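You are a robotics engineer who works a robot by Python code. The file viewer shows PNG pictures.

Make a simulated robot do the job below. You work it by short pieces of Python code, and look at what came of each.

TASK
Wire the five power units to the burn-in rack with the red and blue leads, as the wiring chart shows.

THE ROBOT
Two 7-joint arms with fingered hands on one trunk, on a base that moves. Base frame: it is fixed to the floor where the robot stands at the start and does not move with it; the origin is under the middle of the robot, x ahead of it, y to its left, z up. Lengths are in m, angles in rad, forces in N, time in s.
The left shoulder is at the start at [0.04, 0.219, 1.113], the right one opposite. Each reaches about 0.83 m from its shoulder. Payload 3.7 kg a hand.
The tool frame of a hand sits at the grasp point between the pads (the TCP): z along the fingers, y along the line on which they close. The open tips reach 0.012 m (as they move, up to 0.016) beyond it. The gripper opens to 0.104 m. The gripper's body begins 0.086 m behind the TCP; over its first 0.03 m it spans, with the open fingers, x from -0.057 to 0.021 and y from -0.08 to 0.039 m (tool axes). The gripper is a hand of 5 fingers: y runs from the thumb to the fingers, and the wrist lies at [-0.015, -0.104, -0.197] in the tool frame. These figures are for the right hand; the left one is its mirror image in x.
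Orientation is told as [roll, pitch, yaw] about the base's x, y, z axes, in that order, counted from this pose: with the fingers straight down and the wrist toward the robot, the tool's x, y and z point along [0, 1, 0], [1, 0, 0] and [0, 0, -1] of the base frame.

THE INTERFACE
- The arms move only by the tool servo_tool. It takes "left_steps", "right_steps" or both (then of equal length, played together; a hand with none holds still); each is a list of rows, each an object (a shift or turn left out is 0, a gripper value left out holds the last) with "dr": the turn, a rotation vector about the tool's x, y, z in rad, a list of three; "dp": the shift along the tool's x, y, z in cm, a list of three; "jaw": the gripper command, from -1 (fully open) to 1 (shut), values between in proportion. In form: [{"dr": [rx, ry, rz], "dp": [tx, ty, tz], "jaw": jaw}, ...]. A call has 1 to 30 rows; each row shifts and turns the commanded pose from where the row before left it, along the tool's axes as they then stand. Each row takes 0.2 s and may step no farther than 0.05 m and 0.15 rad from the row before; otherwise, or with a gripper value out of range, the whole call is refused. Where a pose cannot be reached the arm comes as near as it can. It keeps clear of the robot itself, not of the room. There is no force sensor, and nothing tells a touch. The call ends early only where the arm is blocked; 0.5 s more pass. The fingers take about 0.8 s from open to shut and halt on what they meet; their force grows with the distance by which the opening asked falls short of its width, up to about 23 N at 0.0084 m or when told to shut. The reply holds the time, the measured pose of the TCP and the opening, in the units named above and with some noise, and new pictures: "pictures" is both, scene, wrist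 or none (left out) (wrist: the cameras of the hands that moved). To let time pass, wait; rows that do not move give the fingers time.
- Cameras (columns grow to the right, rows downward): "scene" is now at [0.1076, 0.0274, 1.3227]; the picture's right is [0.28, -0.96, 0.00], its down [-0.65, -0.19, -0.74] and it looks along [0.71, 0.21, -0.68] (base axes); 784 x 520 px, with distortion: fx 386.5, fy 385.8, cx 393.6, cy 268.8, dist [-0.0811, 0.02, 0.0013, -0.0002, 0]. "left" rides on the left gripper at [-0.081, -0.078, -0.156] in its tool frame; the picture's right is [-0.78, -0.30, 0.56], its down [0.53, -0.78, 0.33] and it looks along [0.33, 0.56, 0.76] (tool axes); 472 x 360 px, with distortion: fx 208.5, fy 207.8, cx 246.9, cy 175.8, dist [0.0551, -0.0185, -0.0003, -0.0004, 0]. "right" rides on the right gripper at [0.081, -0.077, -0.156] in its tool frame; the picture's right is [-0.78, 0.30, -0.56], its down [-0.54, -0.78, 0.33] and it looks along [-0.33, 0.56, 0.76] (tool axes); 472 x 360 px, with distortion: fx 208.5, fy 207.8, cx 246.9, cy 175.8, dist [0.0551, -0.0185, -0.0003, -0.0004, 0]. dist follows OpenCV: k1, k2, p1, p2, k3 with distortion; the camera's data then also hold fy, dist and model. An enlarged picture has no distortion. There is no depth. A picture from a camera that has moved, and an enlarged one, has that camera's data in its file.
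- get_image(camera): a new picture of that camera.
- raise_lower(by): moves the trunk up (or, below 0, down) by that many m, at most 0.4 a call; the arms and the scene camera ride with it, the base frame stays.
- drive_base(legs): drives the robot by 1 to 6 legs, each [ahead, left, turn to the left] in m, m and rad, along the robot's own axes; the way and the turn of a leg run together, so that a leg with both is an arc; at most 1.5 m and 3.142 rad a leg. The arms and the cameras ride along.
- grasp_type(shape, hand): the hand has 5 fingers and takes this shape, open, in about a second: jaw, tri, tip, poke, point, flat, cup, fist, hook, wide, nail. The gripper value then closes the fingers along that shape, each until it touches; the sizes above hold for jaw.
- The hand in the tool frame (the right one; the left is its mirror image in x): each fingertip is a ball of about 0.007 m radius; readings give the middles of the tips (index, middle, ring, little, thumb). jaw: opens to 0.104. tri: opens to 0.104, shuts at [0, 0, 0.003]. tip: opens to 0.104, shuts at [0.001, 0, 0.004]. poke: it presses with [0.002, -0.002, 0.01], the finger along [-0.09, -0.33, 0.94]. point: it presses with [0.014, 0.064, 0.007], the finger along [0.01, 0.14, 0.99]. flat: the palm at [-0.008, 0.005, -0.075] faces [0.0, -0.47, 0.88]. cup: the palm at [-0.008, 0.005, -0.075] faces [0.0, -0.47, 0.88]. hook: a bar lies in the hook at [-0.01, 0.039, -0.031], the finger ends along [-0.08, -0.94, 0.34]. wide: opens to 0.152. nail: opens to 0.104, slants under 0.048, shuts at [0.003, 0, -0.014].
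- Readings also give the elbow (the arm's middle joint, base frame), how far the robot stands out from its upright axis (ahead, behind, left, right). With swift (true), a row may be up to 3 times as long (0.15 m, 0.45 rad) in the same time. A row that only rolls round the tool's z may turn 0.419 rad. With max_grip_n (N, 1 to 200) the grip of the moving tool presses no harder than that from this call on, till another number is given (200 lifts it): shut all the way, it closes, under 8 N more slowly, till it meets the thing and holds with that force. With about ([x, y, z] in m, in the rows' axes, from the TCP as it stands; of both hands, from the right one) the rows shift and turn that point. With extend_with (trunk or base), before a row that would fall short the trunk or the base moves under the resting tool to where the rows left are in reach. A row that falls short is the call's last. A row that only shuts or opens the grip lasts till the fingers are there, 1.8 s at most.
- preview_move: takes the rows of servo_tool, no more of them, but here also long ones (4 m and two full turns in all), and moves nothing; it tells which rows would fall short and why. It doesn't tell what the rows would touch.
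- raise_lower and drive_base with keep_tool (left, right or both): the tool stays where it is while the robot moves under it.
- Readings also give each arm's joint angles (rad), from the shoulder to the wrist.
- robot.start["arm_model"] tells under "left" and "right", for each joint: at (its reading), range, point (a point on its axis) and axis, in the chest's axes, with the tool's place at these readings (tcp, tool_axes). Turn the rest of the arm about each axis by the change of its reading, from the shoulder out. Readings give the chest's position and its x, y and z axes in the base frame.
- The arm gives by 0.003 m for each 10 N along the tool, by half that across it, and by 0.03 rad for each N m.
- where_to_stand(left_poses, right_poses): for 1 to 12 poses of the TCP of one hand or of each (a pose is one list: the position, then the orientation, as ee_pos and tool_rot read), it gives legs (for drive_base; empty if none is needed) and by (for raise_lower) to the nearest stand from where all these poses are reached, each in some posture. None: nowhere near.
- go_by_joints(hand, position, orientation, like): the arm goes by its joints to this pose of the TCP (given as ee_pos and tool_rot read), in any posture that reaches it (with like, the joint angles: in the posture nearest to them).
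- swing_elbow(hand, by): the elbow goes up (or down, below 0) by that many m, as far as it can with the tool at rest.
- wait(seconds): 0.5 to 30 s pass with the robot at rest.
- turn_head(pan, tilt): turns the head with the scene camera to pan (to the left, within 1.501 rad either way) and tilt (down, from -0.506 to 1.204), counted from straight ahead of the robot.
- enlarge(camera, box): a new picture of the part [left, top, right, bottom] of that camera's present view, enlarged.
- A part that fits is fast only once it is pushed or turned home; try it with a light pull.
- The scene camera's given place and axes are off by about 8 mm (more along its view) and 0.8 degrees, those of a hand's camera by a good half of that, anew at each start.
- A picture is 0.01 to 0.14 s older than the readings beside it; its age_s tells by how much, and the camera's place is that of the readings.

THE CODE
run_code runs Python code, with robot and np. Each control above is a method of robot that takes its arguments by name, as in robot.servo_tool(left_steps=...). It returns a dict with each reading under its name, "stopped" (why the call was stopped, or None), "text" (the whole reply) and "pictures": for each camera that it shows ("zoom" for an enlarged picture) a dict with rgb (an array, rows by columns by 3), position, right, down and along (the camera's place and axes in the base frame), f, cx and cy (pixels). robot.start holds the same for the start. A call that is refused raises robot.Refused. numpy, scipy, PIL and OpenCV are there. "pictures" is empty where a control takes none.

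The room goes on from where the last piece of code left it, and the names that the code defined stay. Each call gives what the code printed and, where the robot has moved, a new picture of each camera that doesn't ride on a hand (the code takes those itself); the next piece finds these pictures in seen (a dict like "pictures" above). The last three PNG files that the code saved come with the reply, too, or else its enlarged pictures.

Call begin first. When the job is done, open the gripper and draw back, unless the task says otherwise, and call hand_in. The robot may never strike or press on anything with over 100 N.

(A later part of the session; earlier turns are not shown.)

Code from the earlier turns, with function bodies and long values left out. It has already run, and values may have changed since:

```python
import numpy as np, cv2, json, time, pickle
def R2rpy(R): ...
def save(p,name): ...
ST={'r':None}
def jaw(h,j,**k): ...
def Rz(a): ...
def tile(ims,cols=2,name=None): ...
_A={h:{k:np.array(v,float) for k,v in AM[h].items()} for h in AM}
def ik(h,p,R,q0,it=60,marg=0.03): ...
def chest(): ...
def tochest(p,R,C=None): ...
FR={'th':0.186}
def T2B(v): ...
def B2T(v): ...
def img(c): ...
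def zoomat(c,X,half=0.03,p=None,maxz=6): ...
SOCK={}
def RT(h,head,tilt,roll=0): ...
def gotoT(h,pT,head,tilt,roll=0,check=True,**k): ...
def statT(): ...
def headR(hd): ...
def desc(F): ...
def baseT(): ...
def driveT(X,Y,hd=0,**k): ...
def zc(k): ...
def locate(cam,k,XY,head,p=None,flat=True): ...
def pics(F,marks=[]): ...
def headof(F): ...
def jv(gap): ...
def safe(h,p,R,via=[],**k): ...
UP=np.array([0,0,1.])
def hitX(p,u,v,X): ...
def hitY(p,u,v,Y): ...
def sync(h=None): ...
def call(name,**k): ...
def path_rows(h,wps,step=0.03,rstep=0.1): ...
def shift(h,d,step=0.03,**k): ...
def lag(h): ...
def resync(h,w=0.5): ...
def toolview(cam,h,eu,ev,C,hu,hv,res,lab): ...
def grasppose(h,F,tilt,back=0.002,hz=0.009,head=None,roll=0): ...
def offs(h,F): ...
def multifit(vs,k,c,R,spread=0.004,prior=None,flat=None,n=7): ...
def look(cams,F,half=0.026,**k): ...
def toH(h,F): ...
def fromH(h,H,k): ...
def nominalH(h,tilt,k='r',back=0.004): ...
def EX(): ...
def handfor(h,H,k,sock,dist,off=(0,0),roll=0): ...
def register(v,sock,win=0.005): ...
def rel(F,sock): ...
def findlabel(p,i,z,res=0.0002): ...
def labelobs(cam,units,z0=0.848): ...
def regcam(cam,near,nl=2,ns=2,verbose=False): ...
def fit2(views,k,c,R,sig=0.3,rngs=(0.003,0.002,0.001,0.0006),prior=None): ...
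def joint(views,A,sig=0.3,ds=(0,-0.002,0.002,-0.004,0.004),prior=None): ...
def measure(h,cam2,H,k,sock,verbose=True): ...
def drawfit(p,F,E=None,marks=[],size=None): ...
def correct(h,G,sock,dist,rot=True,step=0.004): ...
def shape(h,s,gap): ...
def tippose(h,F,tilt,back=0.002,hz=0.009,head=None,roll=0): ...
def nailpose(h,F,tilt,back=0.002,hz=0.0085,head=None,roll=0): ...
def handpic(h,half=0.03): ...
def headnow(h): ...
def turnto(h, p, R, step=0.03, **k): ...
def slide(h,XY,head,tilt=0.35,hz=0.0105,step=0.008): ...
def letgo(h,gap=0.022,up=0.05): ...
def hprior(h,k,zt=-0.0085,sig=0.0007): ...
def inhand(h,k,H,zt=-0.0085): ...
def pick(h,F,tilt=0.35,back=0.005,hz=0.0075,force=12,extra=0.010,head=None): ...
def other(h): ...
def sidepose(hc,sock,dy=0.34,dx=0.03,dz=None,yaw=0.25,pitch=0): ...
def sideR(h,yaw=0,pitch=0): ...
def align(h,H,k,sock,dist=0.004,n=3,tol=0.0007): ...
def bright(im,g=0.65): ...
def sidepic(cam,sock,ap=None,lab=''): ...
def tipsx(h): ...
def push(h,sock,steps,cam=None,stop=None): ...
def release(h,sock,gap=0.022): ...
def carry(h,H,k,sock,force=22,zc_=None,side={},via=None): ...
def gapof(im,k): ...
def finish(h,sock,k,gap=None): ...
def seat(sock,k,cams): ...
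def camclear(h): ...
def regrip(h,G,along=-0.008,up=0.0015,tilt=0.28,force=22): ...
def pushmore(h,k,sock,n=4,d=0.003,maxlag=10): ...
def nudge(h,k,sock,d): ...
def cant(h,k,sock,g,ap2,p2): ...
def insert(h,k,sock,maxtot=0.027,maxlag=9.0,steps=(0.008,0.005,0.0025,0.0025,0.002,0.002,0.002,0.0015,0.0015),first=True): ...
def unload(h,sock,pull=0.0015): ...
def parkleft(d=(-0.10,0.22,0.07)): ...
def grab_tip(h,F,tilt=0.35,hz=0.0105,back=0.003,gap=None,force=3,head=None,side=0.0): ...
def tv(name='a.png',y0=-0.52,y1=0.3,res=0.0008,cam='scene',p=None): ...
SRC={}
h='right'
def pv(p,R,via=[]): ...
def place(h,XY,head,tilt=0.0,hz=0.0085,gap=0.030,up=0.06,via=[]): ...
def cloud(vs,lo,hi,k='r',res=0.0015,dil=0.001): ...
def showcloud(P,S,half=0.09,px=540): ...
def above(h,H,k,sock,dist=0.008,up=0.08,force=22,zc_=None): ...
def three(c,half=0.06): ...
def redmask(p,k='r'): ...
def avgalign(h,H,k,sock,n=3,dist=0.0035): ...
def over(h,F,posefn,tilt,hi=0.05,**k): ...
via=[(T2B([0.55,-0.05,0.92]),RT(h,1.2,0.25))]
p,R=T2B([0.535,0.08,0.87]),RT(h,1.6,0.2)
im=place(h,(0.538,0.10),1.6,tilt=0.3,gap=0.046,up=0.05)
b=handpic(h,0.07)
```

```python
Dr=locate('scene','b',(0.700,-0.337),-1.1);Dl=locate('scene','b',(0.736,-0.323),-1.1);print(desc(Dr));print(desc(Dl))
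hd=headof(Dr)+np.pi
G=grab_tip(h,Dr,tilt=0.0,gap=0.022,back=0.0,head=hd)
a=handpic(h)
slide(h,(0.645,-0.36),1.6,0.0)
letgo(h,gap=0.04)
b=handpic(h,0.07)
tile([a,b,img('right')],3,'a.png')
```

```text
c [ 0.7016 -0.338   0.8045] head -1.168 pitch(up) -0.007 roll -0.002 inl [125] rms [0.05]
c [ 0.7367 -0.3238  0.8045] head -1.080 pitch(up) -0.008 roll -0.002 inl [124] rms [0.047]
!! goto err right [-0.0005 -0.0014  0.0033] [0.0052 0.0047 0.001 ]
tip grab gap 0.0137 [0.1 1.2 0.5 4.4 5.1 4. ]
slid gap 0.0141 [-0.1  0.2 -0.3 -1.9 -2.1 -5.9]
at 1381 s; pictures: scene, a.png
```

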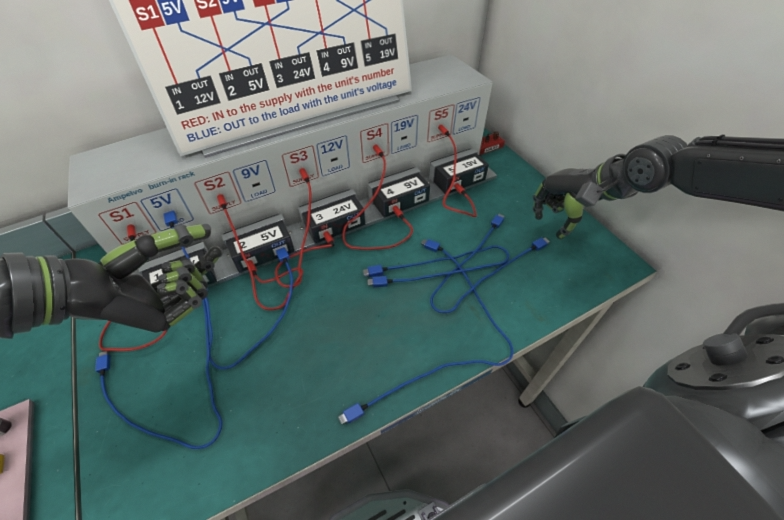

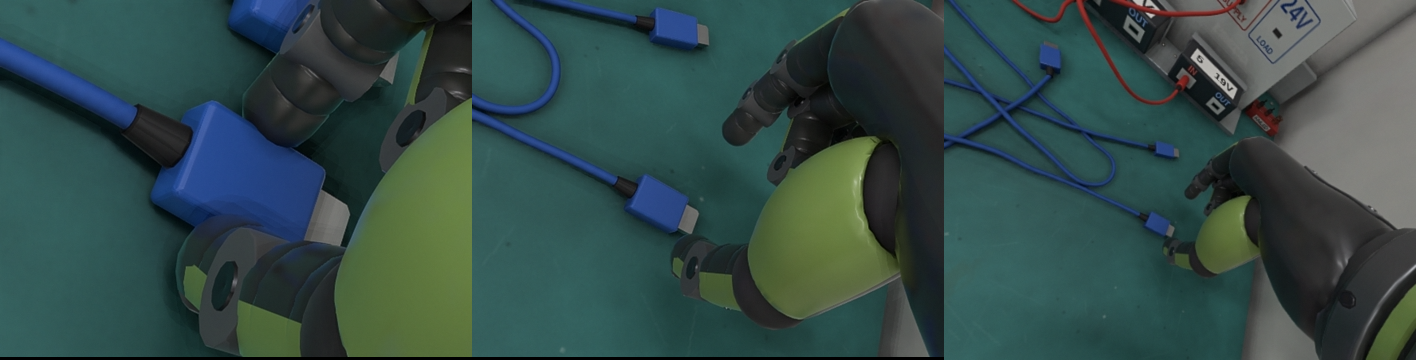

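```python
Dr=locate('right','b',(0.645,-0.36),-1.4);print(desc(Dr))
H,ims=pick(h,Dr,tilt=0.0,back=0.0,head=headof(Dr)+np.pi,force=12)
if H is not None:
    shift(h,UP*0.04,step=0.015)
    via=[(T2B([0.60,-0.35,0.90]),RT(h,1.2,0))]
    safe(h,T2B([0.61,-0.29,0.94]),RT(h,0.4,0),via=via,step=0.02)
    driveT(0.22,0.42)
    ims.append(zoomat('scene',T2B([0.62,-0.15,0.85]),0.17))
tile(ims,2,'a.png')
```

```text
c [ 0.645  -0.3592  0.8043] head -1.522 pitch(up) -0.004 roll 0.002 inl [132] rms [0.073]
pick lag [-0.7  0.5 -1.1] gap 0.0134 0.0131
c [ 0.644  -0.3608  0.8265] head -1.437 pitch(up) -0.014 roll -0.022 inl [87] rms [0.079] plug in tool [ 1.9 -0.  -8.7] axis [-0.996  0.083  0.017]; tips along/side/up [[-1.2, 12.7, 4.2], [-2.0, -15.1, 6.0]] gap 0.0128
at 1399 s; pictures: scene, a.png
```

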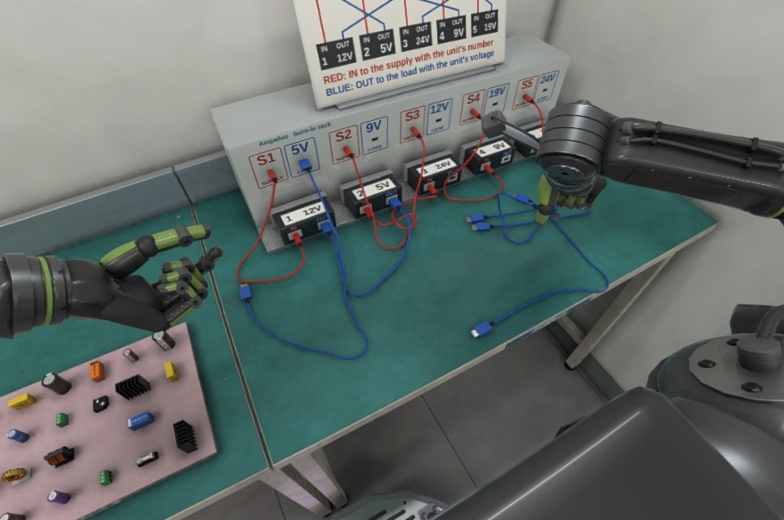

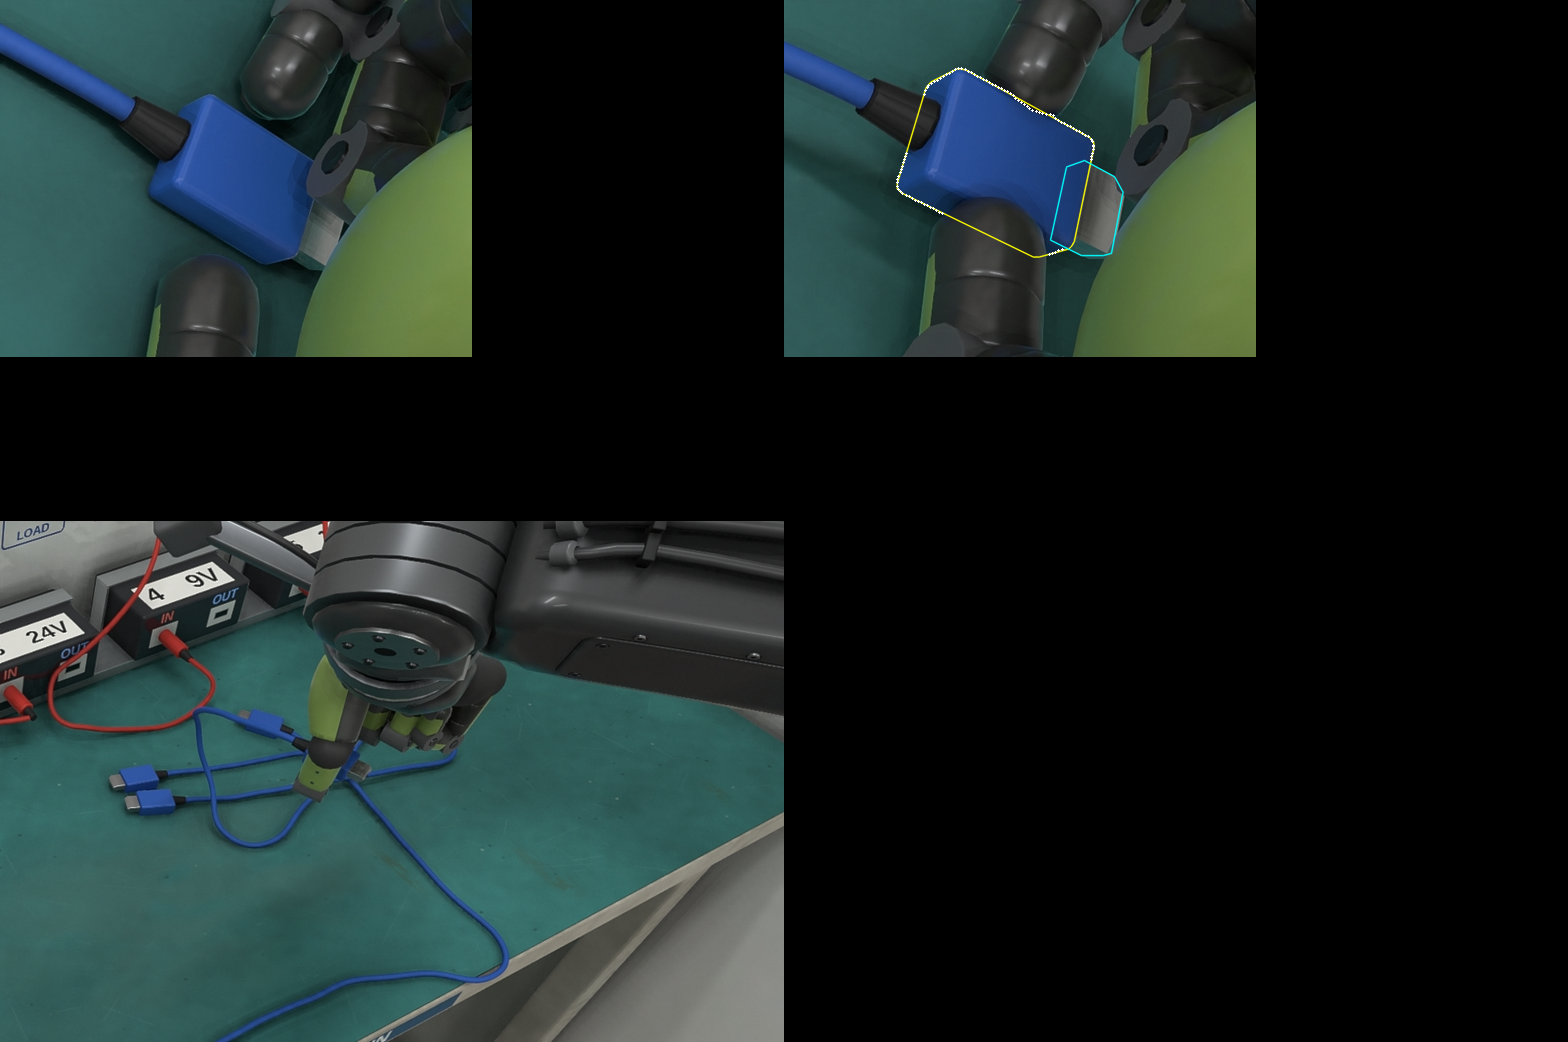

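```python
driveT(0.21,0.52)
im=place(h,(0.60,0.13),0.0,tilt=0.0,gap=0.046,up=0.05)
b=handpic(h,0.07)
tile([im,b,img('right')],3,'a.png')
```

```text
place lag [ 0.1 -0.1  0.1] 0.0123
at 1408 s; pictures: scene, a.png
```

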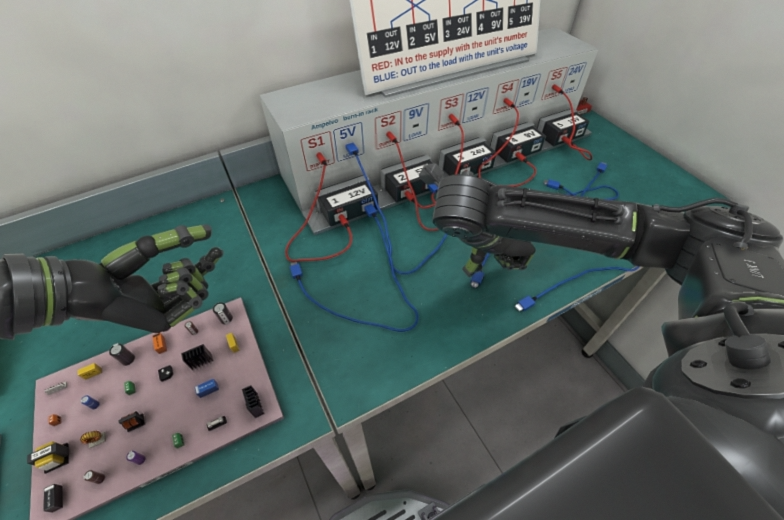

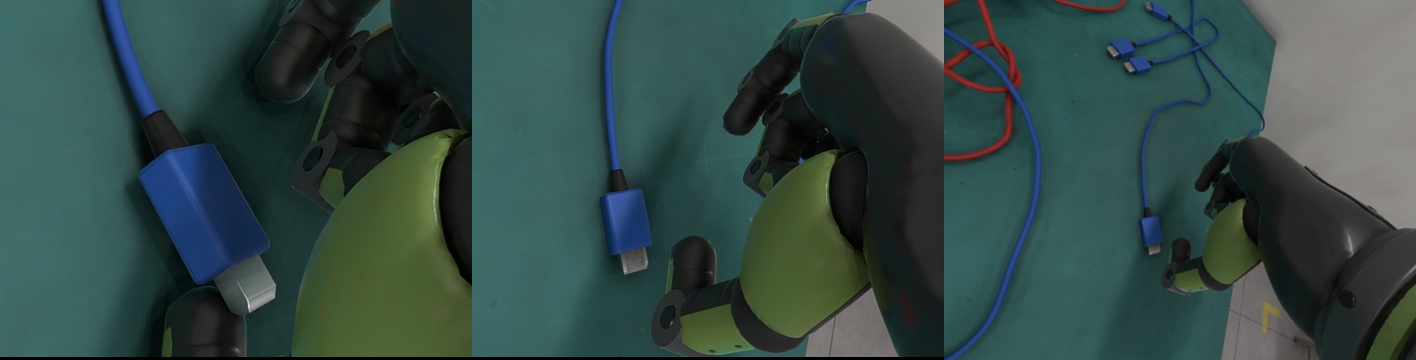

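```python
shift(h,UP*0.06)
gotoT(h,[0.66,0.05,1.0],0.8,0.1)
driveT(0.24,0.20);call('wait',seconds=0.5)
t=tv(None,-0.52,0.25,0.0007);z=zoomat('scene',T2B([0.73,-0.05,0.8]),0.04);z2=zoomat('scene',T2B([0.61,0.15,0.8]),0.04)
save(t,'a.png');tile([z,z2],2,'b.png')
```

```text
at 1414 s; pictures: scene, a.png, b.png
```

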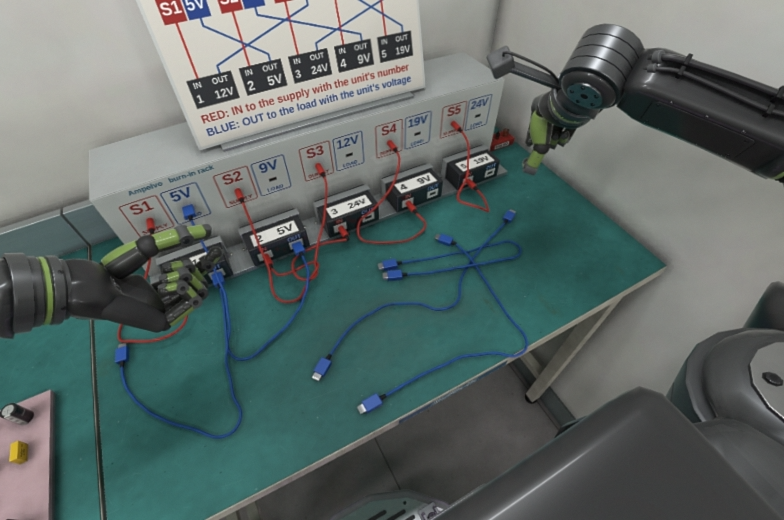

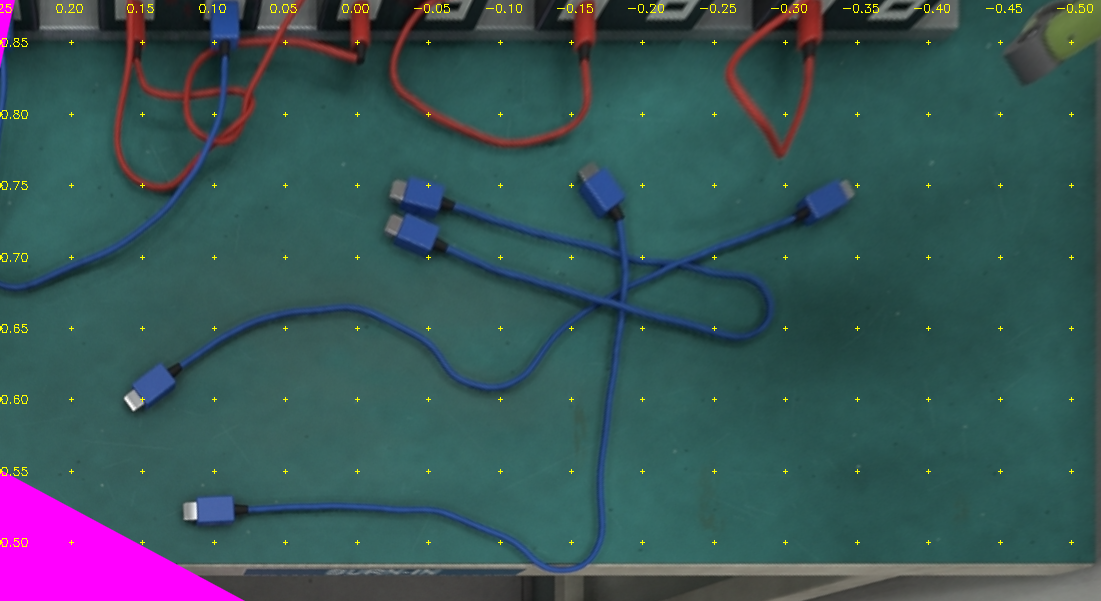

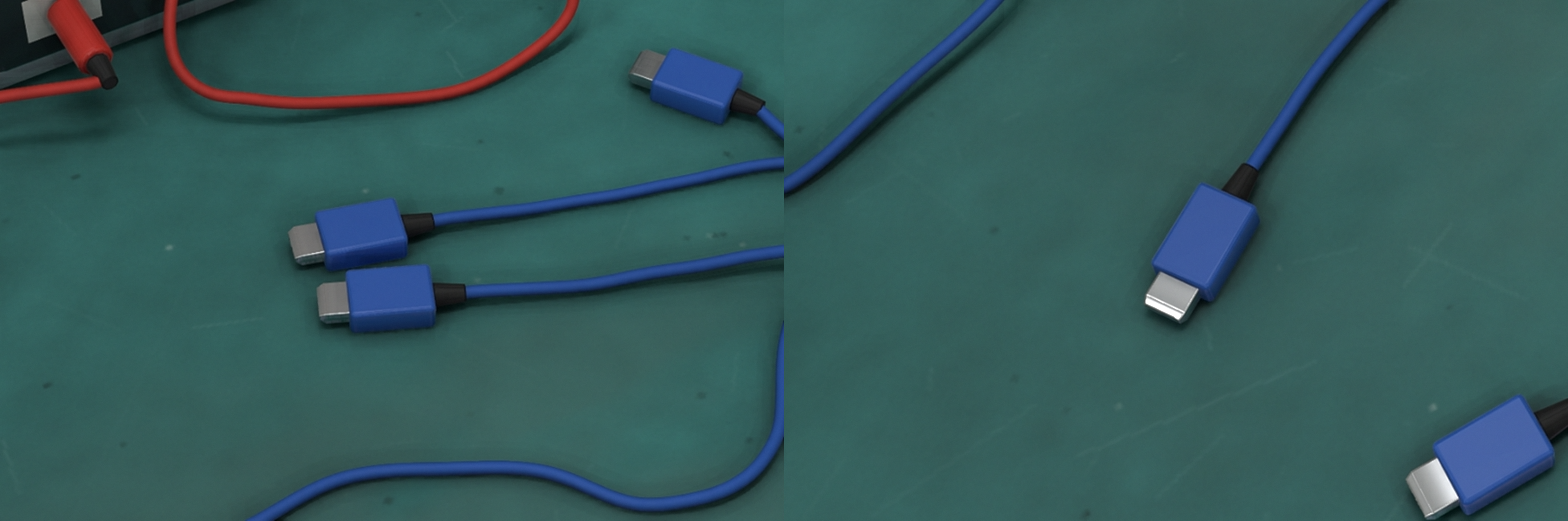

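```python
z=zoomat('scene',T2B([0.73,-0.04,0.805]),0.035,maxz=8)
B2=multifit([z],'b',T2B([0.717,-0.040,zc('b')]),headR(1.25),flat=zc('b'));B1=multifit([z],'b',T2B([0.743,-0.043,zc('b')]),headR(1.4),flat=zc('b'))
print(desc(B2));print(desc(B1));ims=[cv2.resize(pics(B2)[0],(543,360))]
G=grab_tip(h,B2,tilt=0.2,gap=0.013,back=0.022,force=2)
ims.append(handpic(h,0.04))
c=B2T(G['c']);hd=headof(G);b=c[:2]-0.022*np.array([np.cos(hd),np.sin(hd)])
slide(h,b+[-0.022,0.035],1.45,0.2)
ims.append(handpic(h,0.04))
letgo(h,gap=0.03)
ims.append(handpic(h,0.07))
tile(ims,2,'a.png')
```

```text
c [ 0.714  -0.0408  0.8045] head 1.177 pitch(up) 0.005 roll 0.003 inl [126] rms [0.048]
c [ 0.7402 -0.0446  0.8045] head 1.314 pitch(up) 0.005 roll 0.002 inl [124] rms [0.051]
!! goto err right [ 0.0007 -0.0042 -0.0015] [ 0.0023 -0.0036  0.0069]
tip grab gap 0.0012 [-1.7 -1.6 -0.9  1.   5.  -4.8]
slid gap 0.0 [ 0.  -0.5 -1.7  3.8  6.6  1.2]
at 1427 s; pictures: scene, a.png
```

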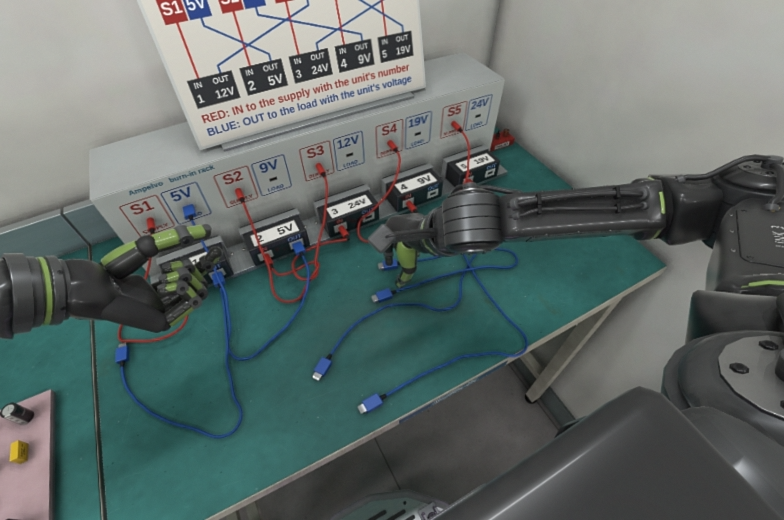

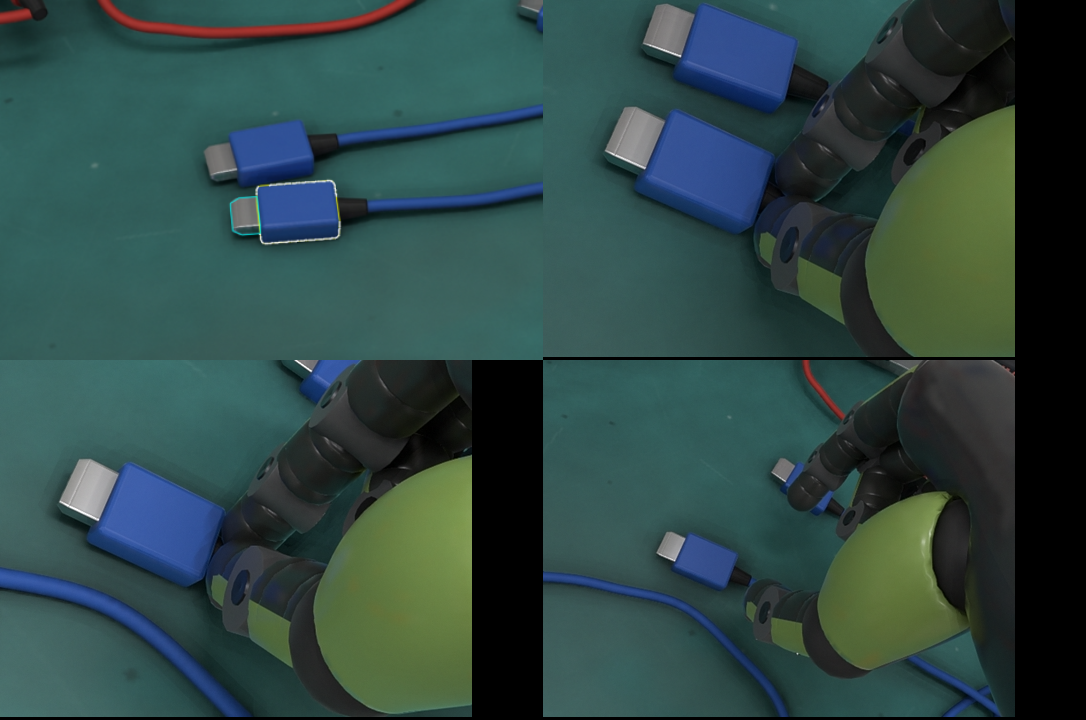

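```python
shift(h,UP*0.04)
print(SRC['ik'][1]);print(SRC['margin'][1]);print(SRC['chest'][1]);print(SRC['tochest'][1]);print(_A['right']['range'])
p,R=nailpose(h,Dl,0.3,back=0.005,hz=0.0075)
r=robot.where_to_stand(right_poses=[list(map(float,p))+list(map(float,R2rpy(R)))]);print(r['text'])
```

```text
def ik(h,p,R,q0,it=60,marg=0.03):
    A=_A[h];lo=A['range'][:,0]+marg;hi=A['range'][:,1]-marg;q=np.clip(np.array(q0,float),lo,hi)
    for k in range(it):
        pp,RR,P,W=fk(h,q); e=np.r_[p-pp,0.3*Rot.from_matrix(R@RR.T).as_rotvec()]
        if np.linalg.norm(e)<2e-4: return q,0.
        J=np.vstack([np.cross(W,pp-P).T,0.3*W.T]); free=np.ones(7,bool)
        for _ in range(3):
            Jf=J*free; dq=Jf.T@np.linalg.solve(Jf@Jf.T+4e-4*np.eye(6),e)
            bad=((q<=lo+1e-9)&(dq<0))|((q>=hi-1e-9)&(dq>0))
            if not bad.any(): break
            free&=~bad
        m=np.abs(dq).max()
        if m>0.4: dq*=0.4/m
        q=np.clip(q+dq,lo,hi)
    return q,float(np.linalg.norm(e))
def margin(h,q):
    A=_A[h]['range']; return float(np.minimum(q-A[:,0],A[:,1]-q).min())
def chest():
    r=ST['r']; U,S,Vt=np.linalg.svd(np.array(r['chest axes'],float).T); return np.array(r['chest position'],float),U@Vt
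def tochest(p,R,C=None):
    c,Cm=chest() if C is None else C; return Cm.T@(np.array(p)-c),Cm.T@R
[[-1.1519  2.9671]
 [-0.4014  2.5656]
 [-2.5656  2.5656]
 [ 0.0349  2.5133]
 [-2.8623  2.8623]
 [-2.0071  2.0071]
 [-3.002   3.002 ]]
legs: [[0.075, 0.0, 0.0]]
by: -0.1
at 1428 s; pictures: scene
```

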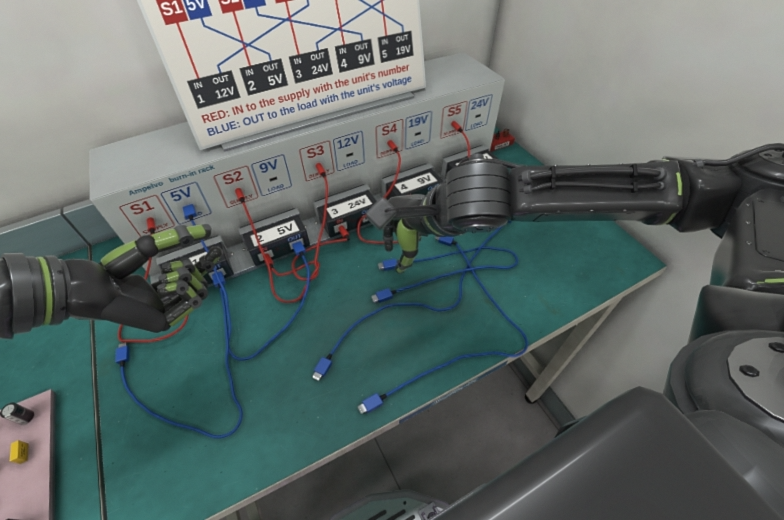

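```python
c0,C0=chest();b0=baseT();print(b0)
def chest_at(X,Y,hd=0,dz=0):
    r=ST['r']['robot x, y, heading'];o=np.array([r[0],r[1],0]);Q=Rz(hd+FR['th']-r[2])
    return T2B([X,Y,0])+Q@(c0-o)+UP*dz,Q@C0
def feas(p,R,X,Y,hd=0,dz=0,q0=[0.67,0.89,-0.54,1.85,0.36,-1.9,1.96]):
    pp,RR=tochest(p,R,chest_at(X,Y,hd,dz));q,e=ik('right',pp,RR,q0,it=120,marg=0.05);return q,e
for tilt in(0.3,):
  p,R=nailpose(h,Dl,tilt,back=0.005,hz=0.0075)
  for Y in(0.15,0.25,0.35,0.45):
    for hd in (0,-0.4):
      for dz in (0,-0.08):
        q,e=feas(p,R,0.24,Y,hd,dz);print(tilt,Y,hd,dz,q.round(2),round(e,4))
```

```text
[0.2423 0.2013 0.0001]
0.3 0.15 0 0 [ 1.04  0.66 -1.18  0.9   0.78 -1.91  2.93] 0.0
0.3 0.15 0 -0.08 [ 1.33  0.75 -1.52  1.    1.08 -1.96  2.95] 0.012
0.3 0.15 -0.4 0 [ 1.19 -0.09 -0.78  0.21  0.1  -1.69  2.62] 0.1395
0.3 0.15 -0.4 -0.08 [ 1.35 -0.08 -1.27  0.19  0.62 -1.78  2.59] 0.0282
0.3 0.25 0 0 [ 0.96  0.55 -0.51  0.54  0.1  -1.76  2.49] 0.0
0.3 0.25 0 -0.08 [ 1.13  0.77 -1.03  0.8   0.62 -1.93  2.62] 0.0
0.3 0.25 -0.4 0 [ 1.1   0.14 -0.71  0.48  0.04 -1.7   2.5 ] 0.0553
0.3 0.25 -0.4 -0.08 [ 1.25  0.12 -0.75  0.4   0.08 -1.77  2.43] 0.0542
0.3 0.35 0 0 [ 1.1   0.61 -0.45  0.21 -0.01 -1.48  2.34] 0.117
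0.3 0.35 0 -0.08 [ 1.26  0.62 -0.54  0.18  0.01 -1.58  2.26] 0.012
0.3 0.35 -0.4 0 [ 1.1   0.27 -0.69  0.48  0.04 -1.58  2.38] 0.0906
0.3 0.35 -0.4 -0.08 [ 1.22  0.27 -0.71  0.48  0.05 -1.69  2.31] 0.0751
0.3 0.45 0 0 [ 0.9   0.75 -0.21  0.48 -0.08 -1.46  2.19] 0.0783
0.3 0.45 0 -0.08 [ 1.05  0.78 -0.23  0.48 -0.14 -1.57  2.11] 0.0621
0.3 0.45 -0.4 0 [ 1.1   0.38 -0.63  0.48  0.   -1.47  2.27] 0.1358
0.3 0.45 -0.4 -0.08 [ 1.22  0.38 -0.65  0.48  0.01 -1.56  2.2 ] 0.1206
at 1428 s; pictures: none, as the robot has not moved
```

```python
B2=locate('right','b',(0.688,-0.003),1.45);print(desc(B2))
H,ims=pick(h,B2,tilt=0.3,back=0.005,extra=0.008)
tile(ims,2,'a.png');statT()
p,R=handfor(h,H,'b','O5',-0.012)
for Y in(0.03,0.08,0.12,0.16):
    q,e=feas(p,R,0.245,Y);print(Y,q.round(2),round(e,4))
```

```text
c [ 0.6834 -0.0027  0.8043] head 1.486 pitch(up) -0.001 roll -0.009 inl [132] rms [0.071]
!! goto err right [ 0.0011 -0.0014  0.0029] [ 0.0025  0.0043 -0.0048]
pick lag [-0.3 -0.1 -1. ] gap 0.0112 0.0106
c [ 0.6809 -0.0042  0.8235] head 1.554 pitch(up) 0.024 roll -0.004 inl [79] rms [0.051] plug in tool [ 2.2 -2.7 -6. ] axis [ 0.959 -0.067  0.275]; tips along/side/up [[0.5, 13.7, 6.0], [0.1, -13.1, 8.6]] gap 0.0079
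left [0.6861 0.2132 1.0525] head -0.286 tilt 1.568 roll -1.569 gap 0.0199 q [ 1.38  0.91 -1.38  2.1   1.65 -0.74  2.93] elb [0.49 0.66 1.13]
right [ 0.6836 -0.0047  0.8171] head 1.487 tilt 0.304 roll -0.005 gap 0.0079 q [ 0.96  1.14 -1.48  2.1   0.49 -0.83  1.51] elb [ 0.41 -0.3   1.09]
base [0.2423 0.2013] 0.0 out [0.495, 0.338, 0.524, 0.567] chest z 1.1712 t 1440.1
0.03 [ 0.82  0.54 -0.73  1.22  0.15 -1.7   2.02] 0.0
0.08 [ 0.82  0.61 -0.69  1.17  0.18 -1.61  1.96] 0.0
0.12 [ 0.82  0.65 -0.67  1.1   0.2  -1.53  1.9 ] 0.0
0.16 [ 0.84  0.68 -0.64  1.01  0.22 -1.44  1.84] 0.0
at 1440 s; pictures: scene, a.png
```

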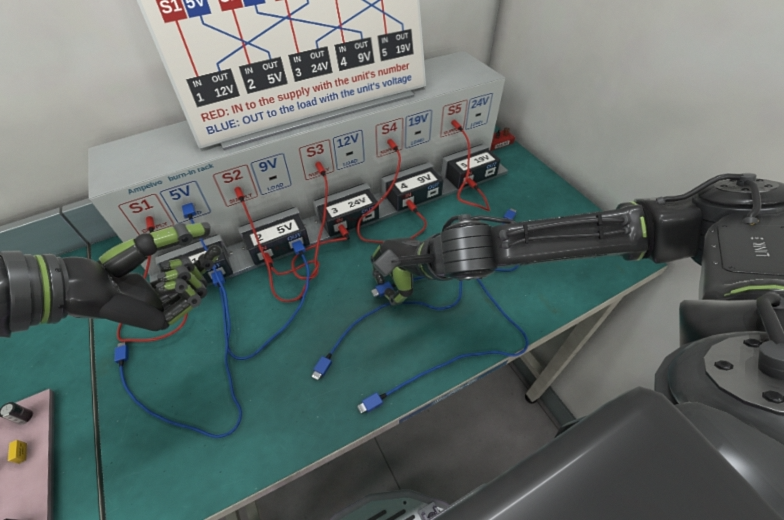

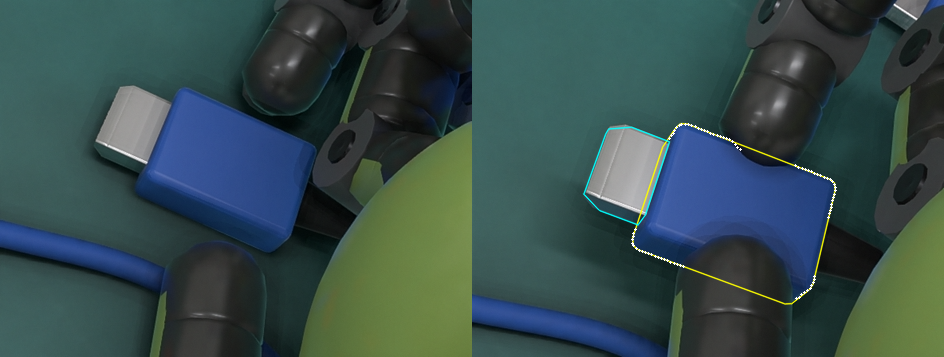

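```python
im=place(h,(0.70,0.005),1.45,tilt=0.3,gap=0.034,hz=0.010,up=0.03)
B2=locate('right','b',(0.70,0.003),1.45);print(desc(B2))
H,ims=pick(h,B2,tilt=0.3,back=0.005,extra=0.010,hz=0.0072)
tile([im]+ims,3,'a.png')
```

```text
place lag [ 0.1 -0.9 -1.6] 0.0084
c [0.6978 0.0098 0.8044] head 1.306 pitch(up) 0.000 roll 0.001 inl [101] rms [0.049]
pick lag [ 0.2  0.5 -1.3] gap 0.0122 0.0121
c [0.6976 0.0098 0.8262] head 1.337 pitch(up) -0.004 roll 0.057 inl [89] rms [0.057] plug in tool [ 5.3 -2.1 -9.3] axis [ 0.953 -0.027  0.301]; tips along/side/up [[-3.6, 15.2, 3.1], [-3.5, -13.9, 5.1]] gap 0.0116
at 1456 s; pictures: scene, a.png
```

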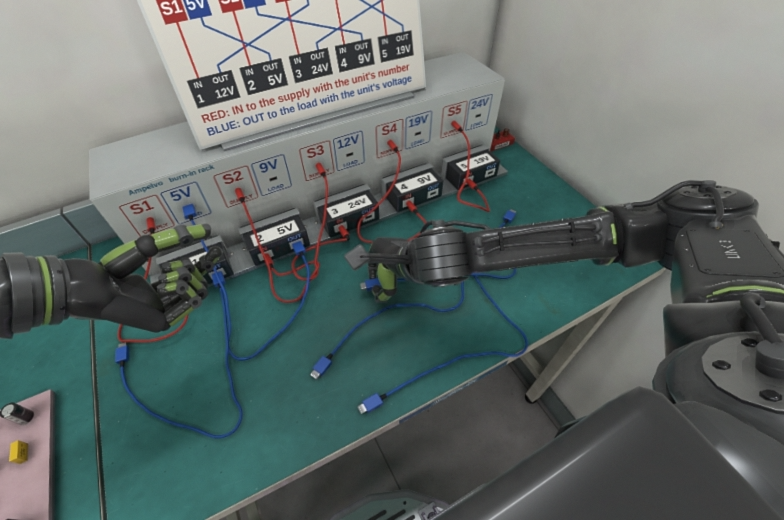

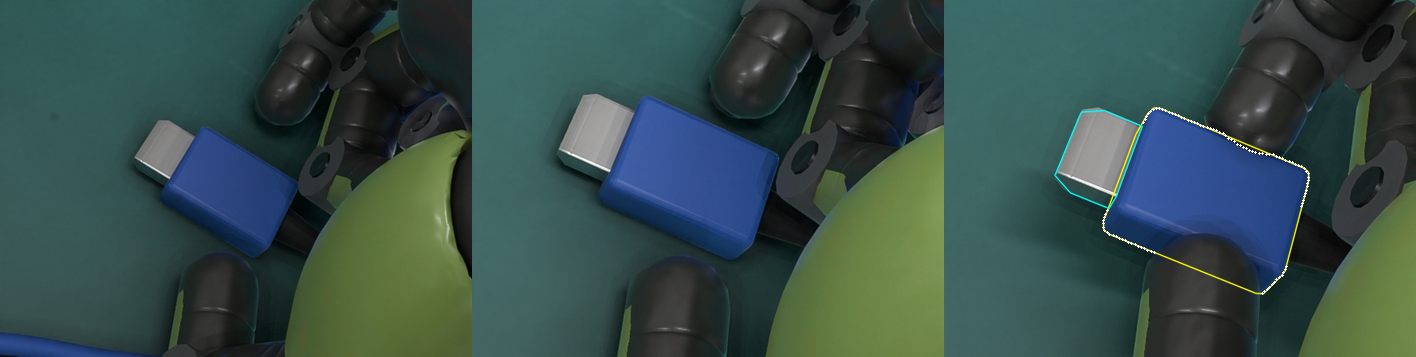

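```python
jaw(h,1,max_grip_n=18);shift(h,UP*0.06,step=0.015)
via=[(T2B([0.68,-0.06,0.94]),RT(h,1.0,0.3))]
safe(h,T2B([0.68,-0.20,0.97]),RT(h,0.4,0.3),via=via,step=0.02)
a=zoomat('left',T2B([0.66,-0.25,0.87]),0.2)
driveT(0.245,0.12)
safe(h,T2B([0.72,-0.39,0.92]),RT(h,0.1,0.3),step=0.02);statT()
b=zoomat('left',T2B([0.66,-0.25,0.85]),0.2)
tile([a,b],2,'b.png');tv('a.png',-0.52,0.2,0.0008)
```

```text
left [0.6894 0.1326 1.0517] head -0.285 tilt 1.568 roll -1.569 gap 0.0199 q [ 1.37  0.91 -1.39  2.1   1.64 -0.74  2.93] elb [0.49 0.58 1.14]
right [ 0.7205 -0.3886  0.919 ] head 0.102 tilt 0.298 roll -0.008 gap 0.0118 q [ 1.08  1.35 -1.24  1.82  0.72 -1.48  2.11] elb [ 0.36 -0.4   1.14]
base [0.2468 0.1208] 0.001 out [0.482, 0.335, 0.523, 0.592] chest z 1.1763 t 1465.2
at 1465 s; pictures: scene, b.png, a.png
```

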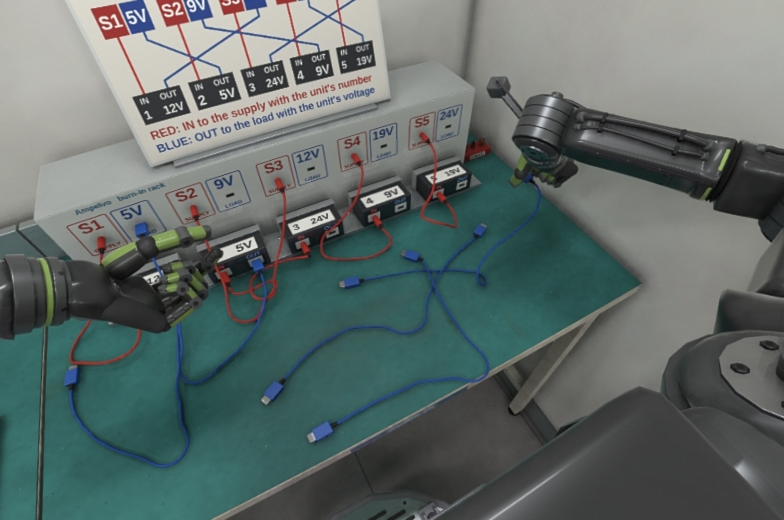

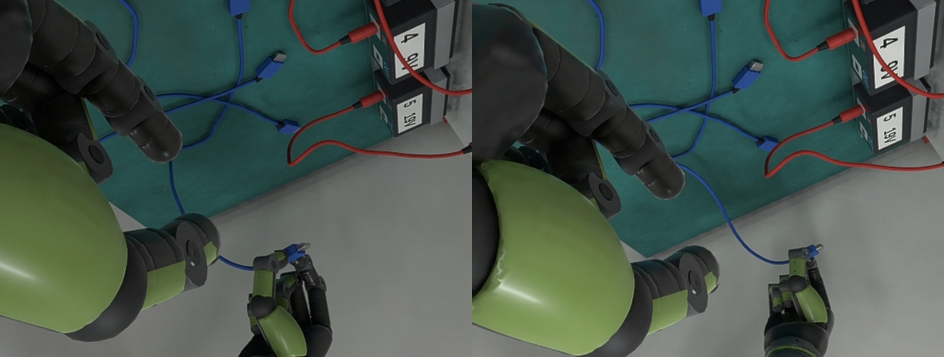

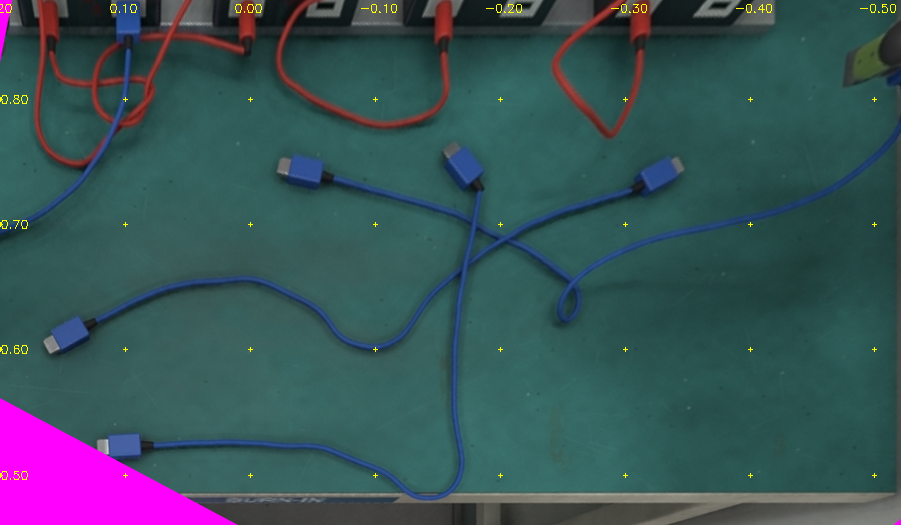

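```python
H=carry(h,H,'b','O5',zc_=0.88,force=22,side=dict(dz=0.205,dy=0.38))
G,H=align(h,H,'b','O5');statT()
tile(pics(G,[SOCK['O5']]),2,'a.png')
```

```text
tip-sock [-40.6   0.6   0.4] yaw 0.034 pitch 0.015 roll 0.009 inl [88] plug in tool [ 3.9 -0.7 -7.9] axis [ 0.957 -0.063  0.284]; tips along/side/up [[-3.7, 13.8, 5.1], [-2.8, -14.8, 5.3]] gap 0.0113
right ['lab5:3', 'L5'] shift [ 0.6 -0.6  0.1] res 0.10 | left ['lab5:4', 'lab4:2', 'L4'] shift [-0.6 -1.2  1.1] res 0.12
   tip-sock [-11.3  -1.    1.4] yaw -0.035 pitch 0.009 roll -0.012 inl [86, 59] off [0.05 0.16] H [ 2.9 -1.6 -8.6] [ 0.96  -0.023  0.28 ]
right ['lab5:3', 'L5'] shift [ 1.1 -0.4  1.3] res 0.10 | left ['lab5:4', 'lab4:2', 'L4'] shift [-0.7 -1.3  1.1] res 0.12
   tip-sock [-3.8  0.4  0.1] yaw 0.000 pitch 0.003 roll 0.003 inl [85, 59] off [-0.04  0.22] H [ 4.1 -1.6 -7.6] [ 0.962 -0.026  0.272]
left [ 0.7821 -0.1457  0.9544] head 0.945 tilt -1.567 roll -1.568 gap 0.0199 q [ 1.11 -0.08 -1.25  1.13  1.26 -0.77  2.82] elb [0.57 0.3  1.04]
right [ 0.8217 -0.3561  0.8184] head -0.026 tilt 0.280 roll -0.058 gap 0.0113 q [ 1.07  0.86 -1.34  1.25  0.56 -1.44  2.21] elb [ 0.48 -0.32  1.08]
base [0.2467 0.1208] 0.001 out [0.586, 0.333, 0.275, 0.535] chest z 1.1765 t 1474.8
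at 1475 s; pictures: scene, a.png
```

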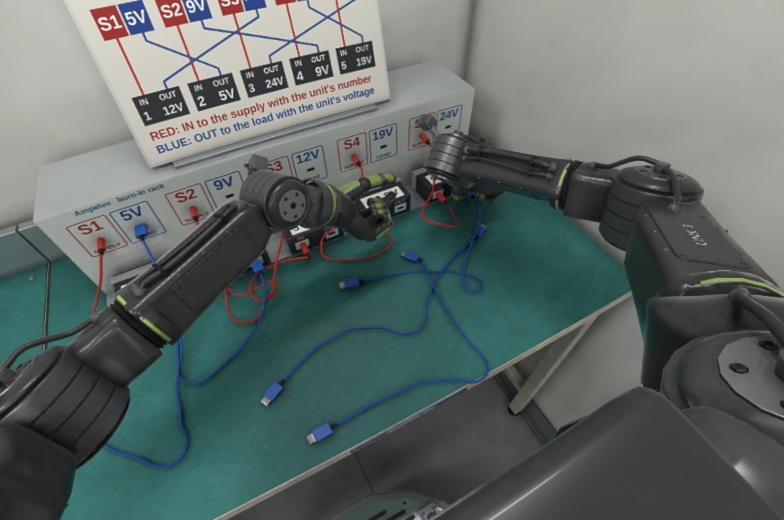

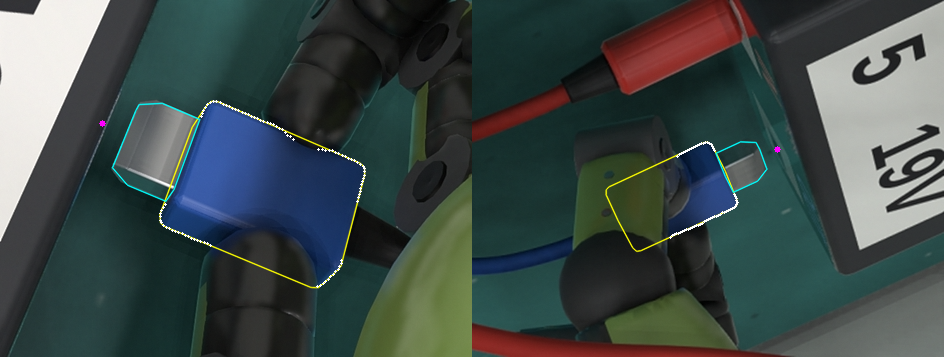

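```python
ok,ims2=insert(h,'b','O5');print(ok);tile(ims2+[handpic(h)],2,'a.png');print(tipsx(h))
```

```text
tot 8.0 lag [ 1.1  0.8 -0. ] gap 6.25 f 0.01 
tot 13.0 lag [ 4.3  1.  -0.8] gap 4.625 f 0.01 yaw 0.095 pitch 0.067 inl [52, 81]
tot 15.5 lag [2.5 0.3 0.7] gap -0.5 f 0.0098 
tot 18.0 lag [4.4 1.6 1.6] gap -0.5 f 0.0099 
True
[[3.9, 13.3, -11.7], [4.2, -13.8, -16.2]]
at 1481 s; pictures: scene, a.png
```

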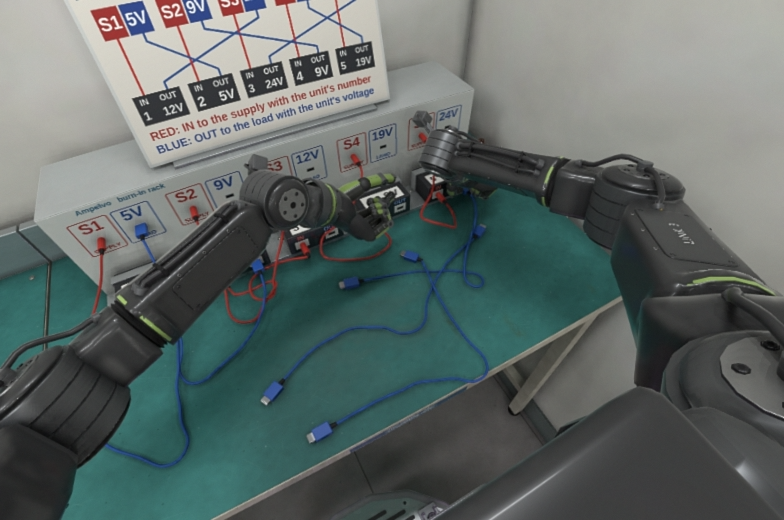

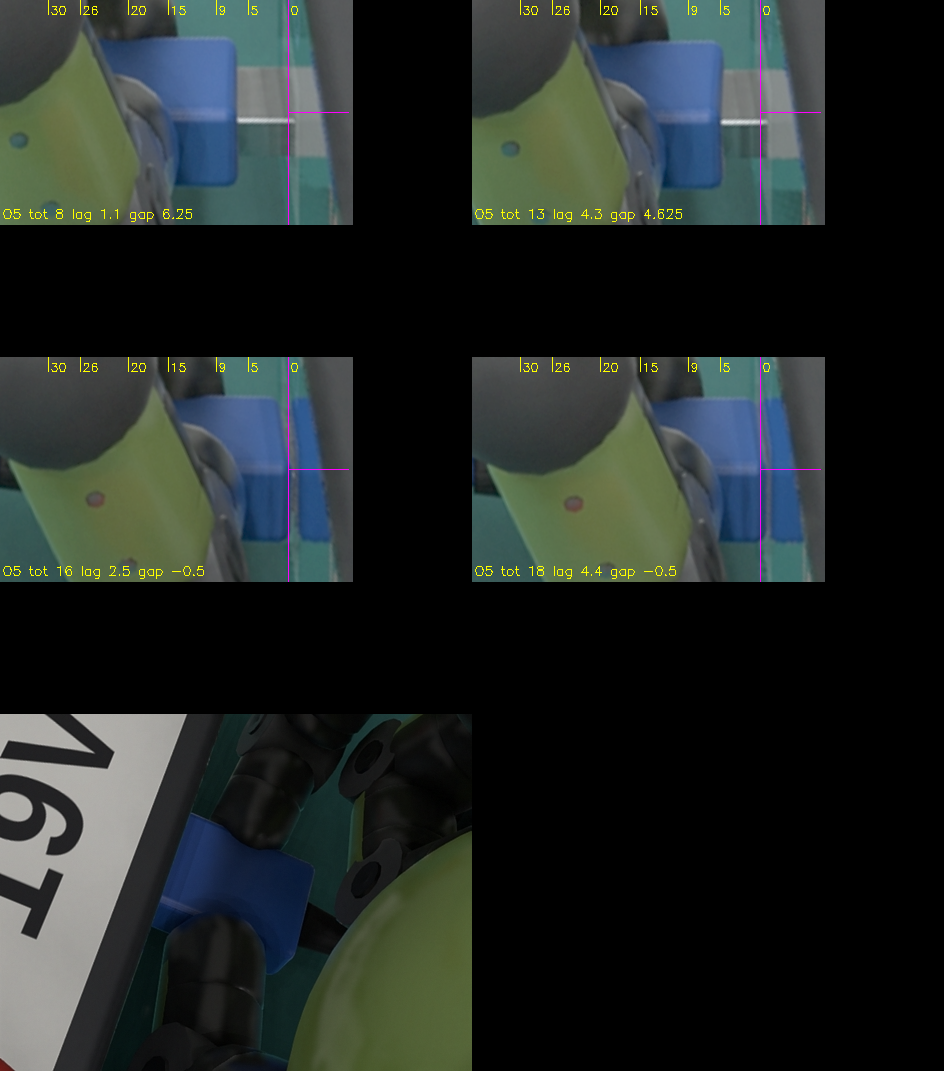

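```python
ims=finish(h,'O5','b',gap=0.024);tile(ims,2,'b.png')
parkleft((-0.1,0.28,0.08))
shift(h,T2B([0,-0.02,0.06]));gotoT(h,[0.78,-0.38,1.02],0.2,0.3);call('wait',seconds=0.5)
tv('a.png',-0.52,0.2,0.0007);statT()
```

```text
pull [-2.4 -0.6  0.8]
open 0.024
O5 front gap mm 0.89 tip-sock [8.  0.3 0.5] yaw -0.088 pitch -0.007 roll 0.009 inl [127, 134]
left [0.6784 0.1339 1.037 ] head 0.988 tilt -1.570 roll -1.570 gap 0.0199 q [ 0.99  0.84 -1.    2.12  1.5  -0.96  2.9 ] elb [0.48 0.57 1.07]
right [ 0.7819 -0.3797  1.0199] head 0.198 tilt 0.302 roll -0.005 gap 0.024 q [ 1.31  1.21 -1.14  1.64  0.79 -1.61  1.8 ] elb [ 0.42 -0.39  1.15]
base [0.2467 0.1208] 0.001 out [0.547, 0.334, 0.518, 0.578] chest z 1.1759 t 1495.3
at 1495 s; pictures: scene, b.png, a.png
```

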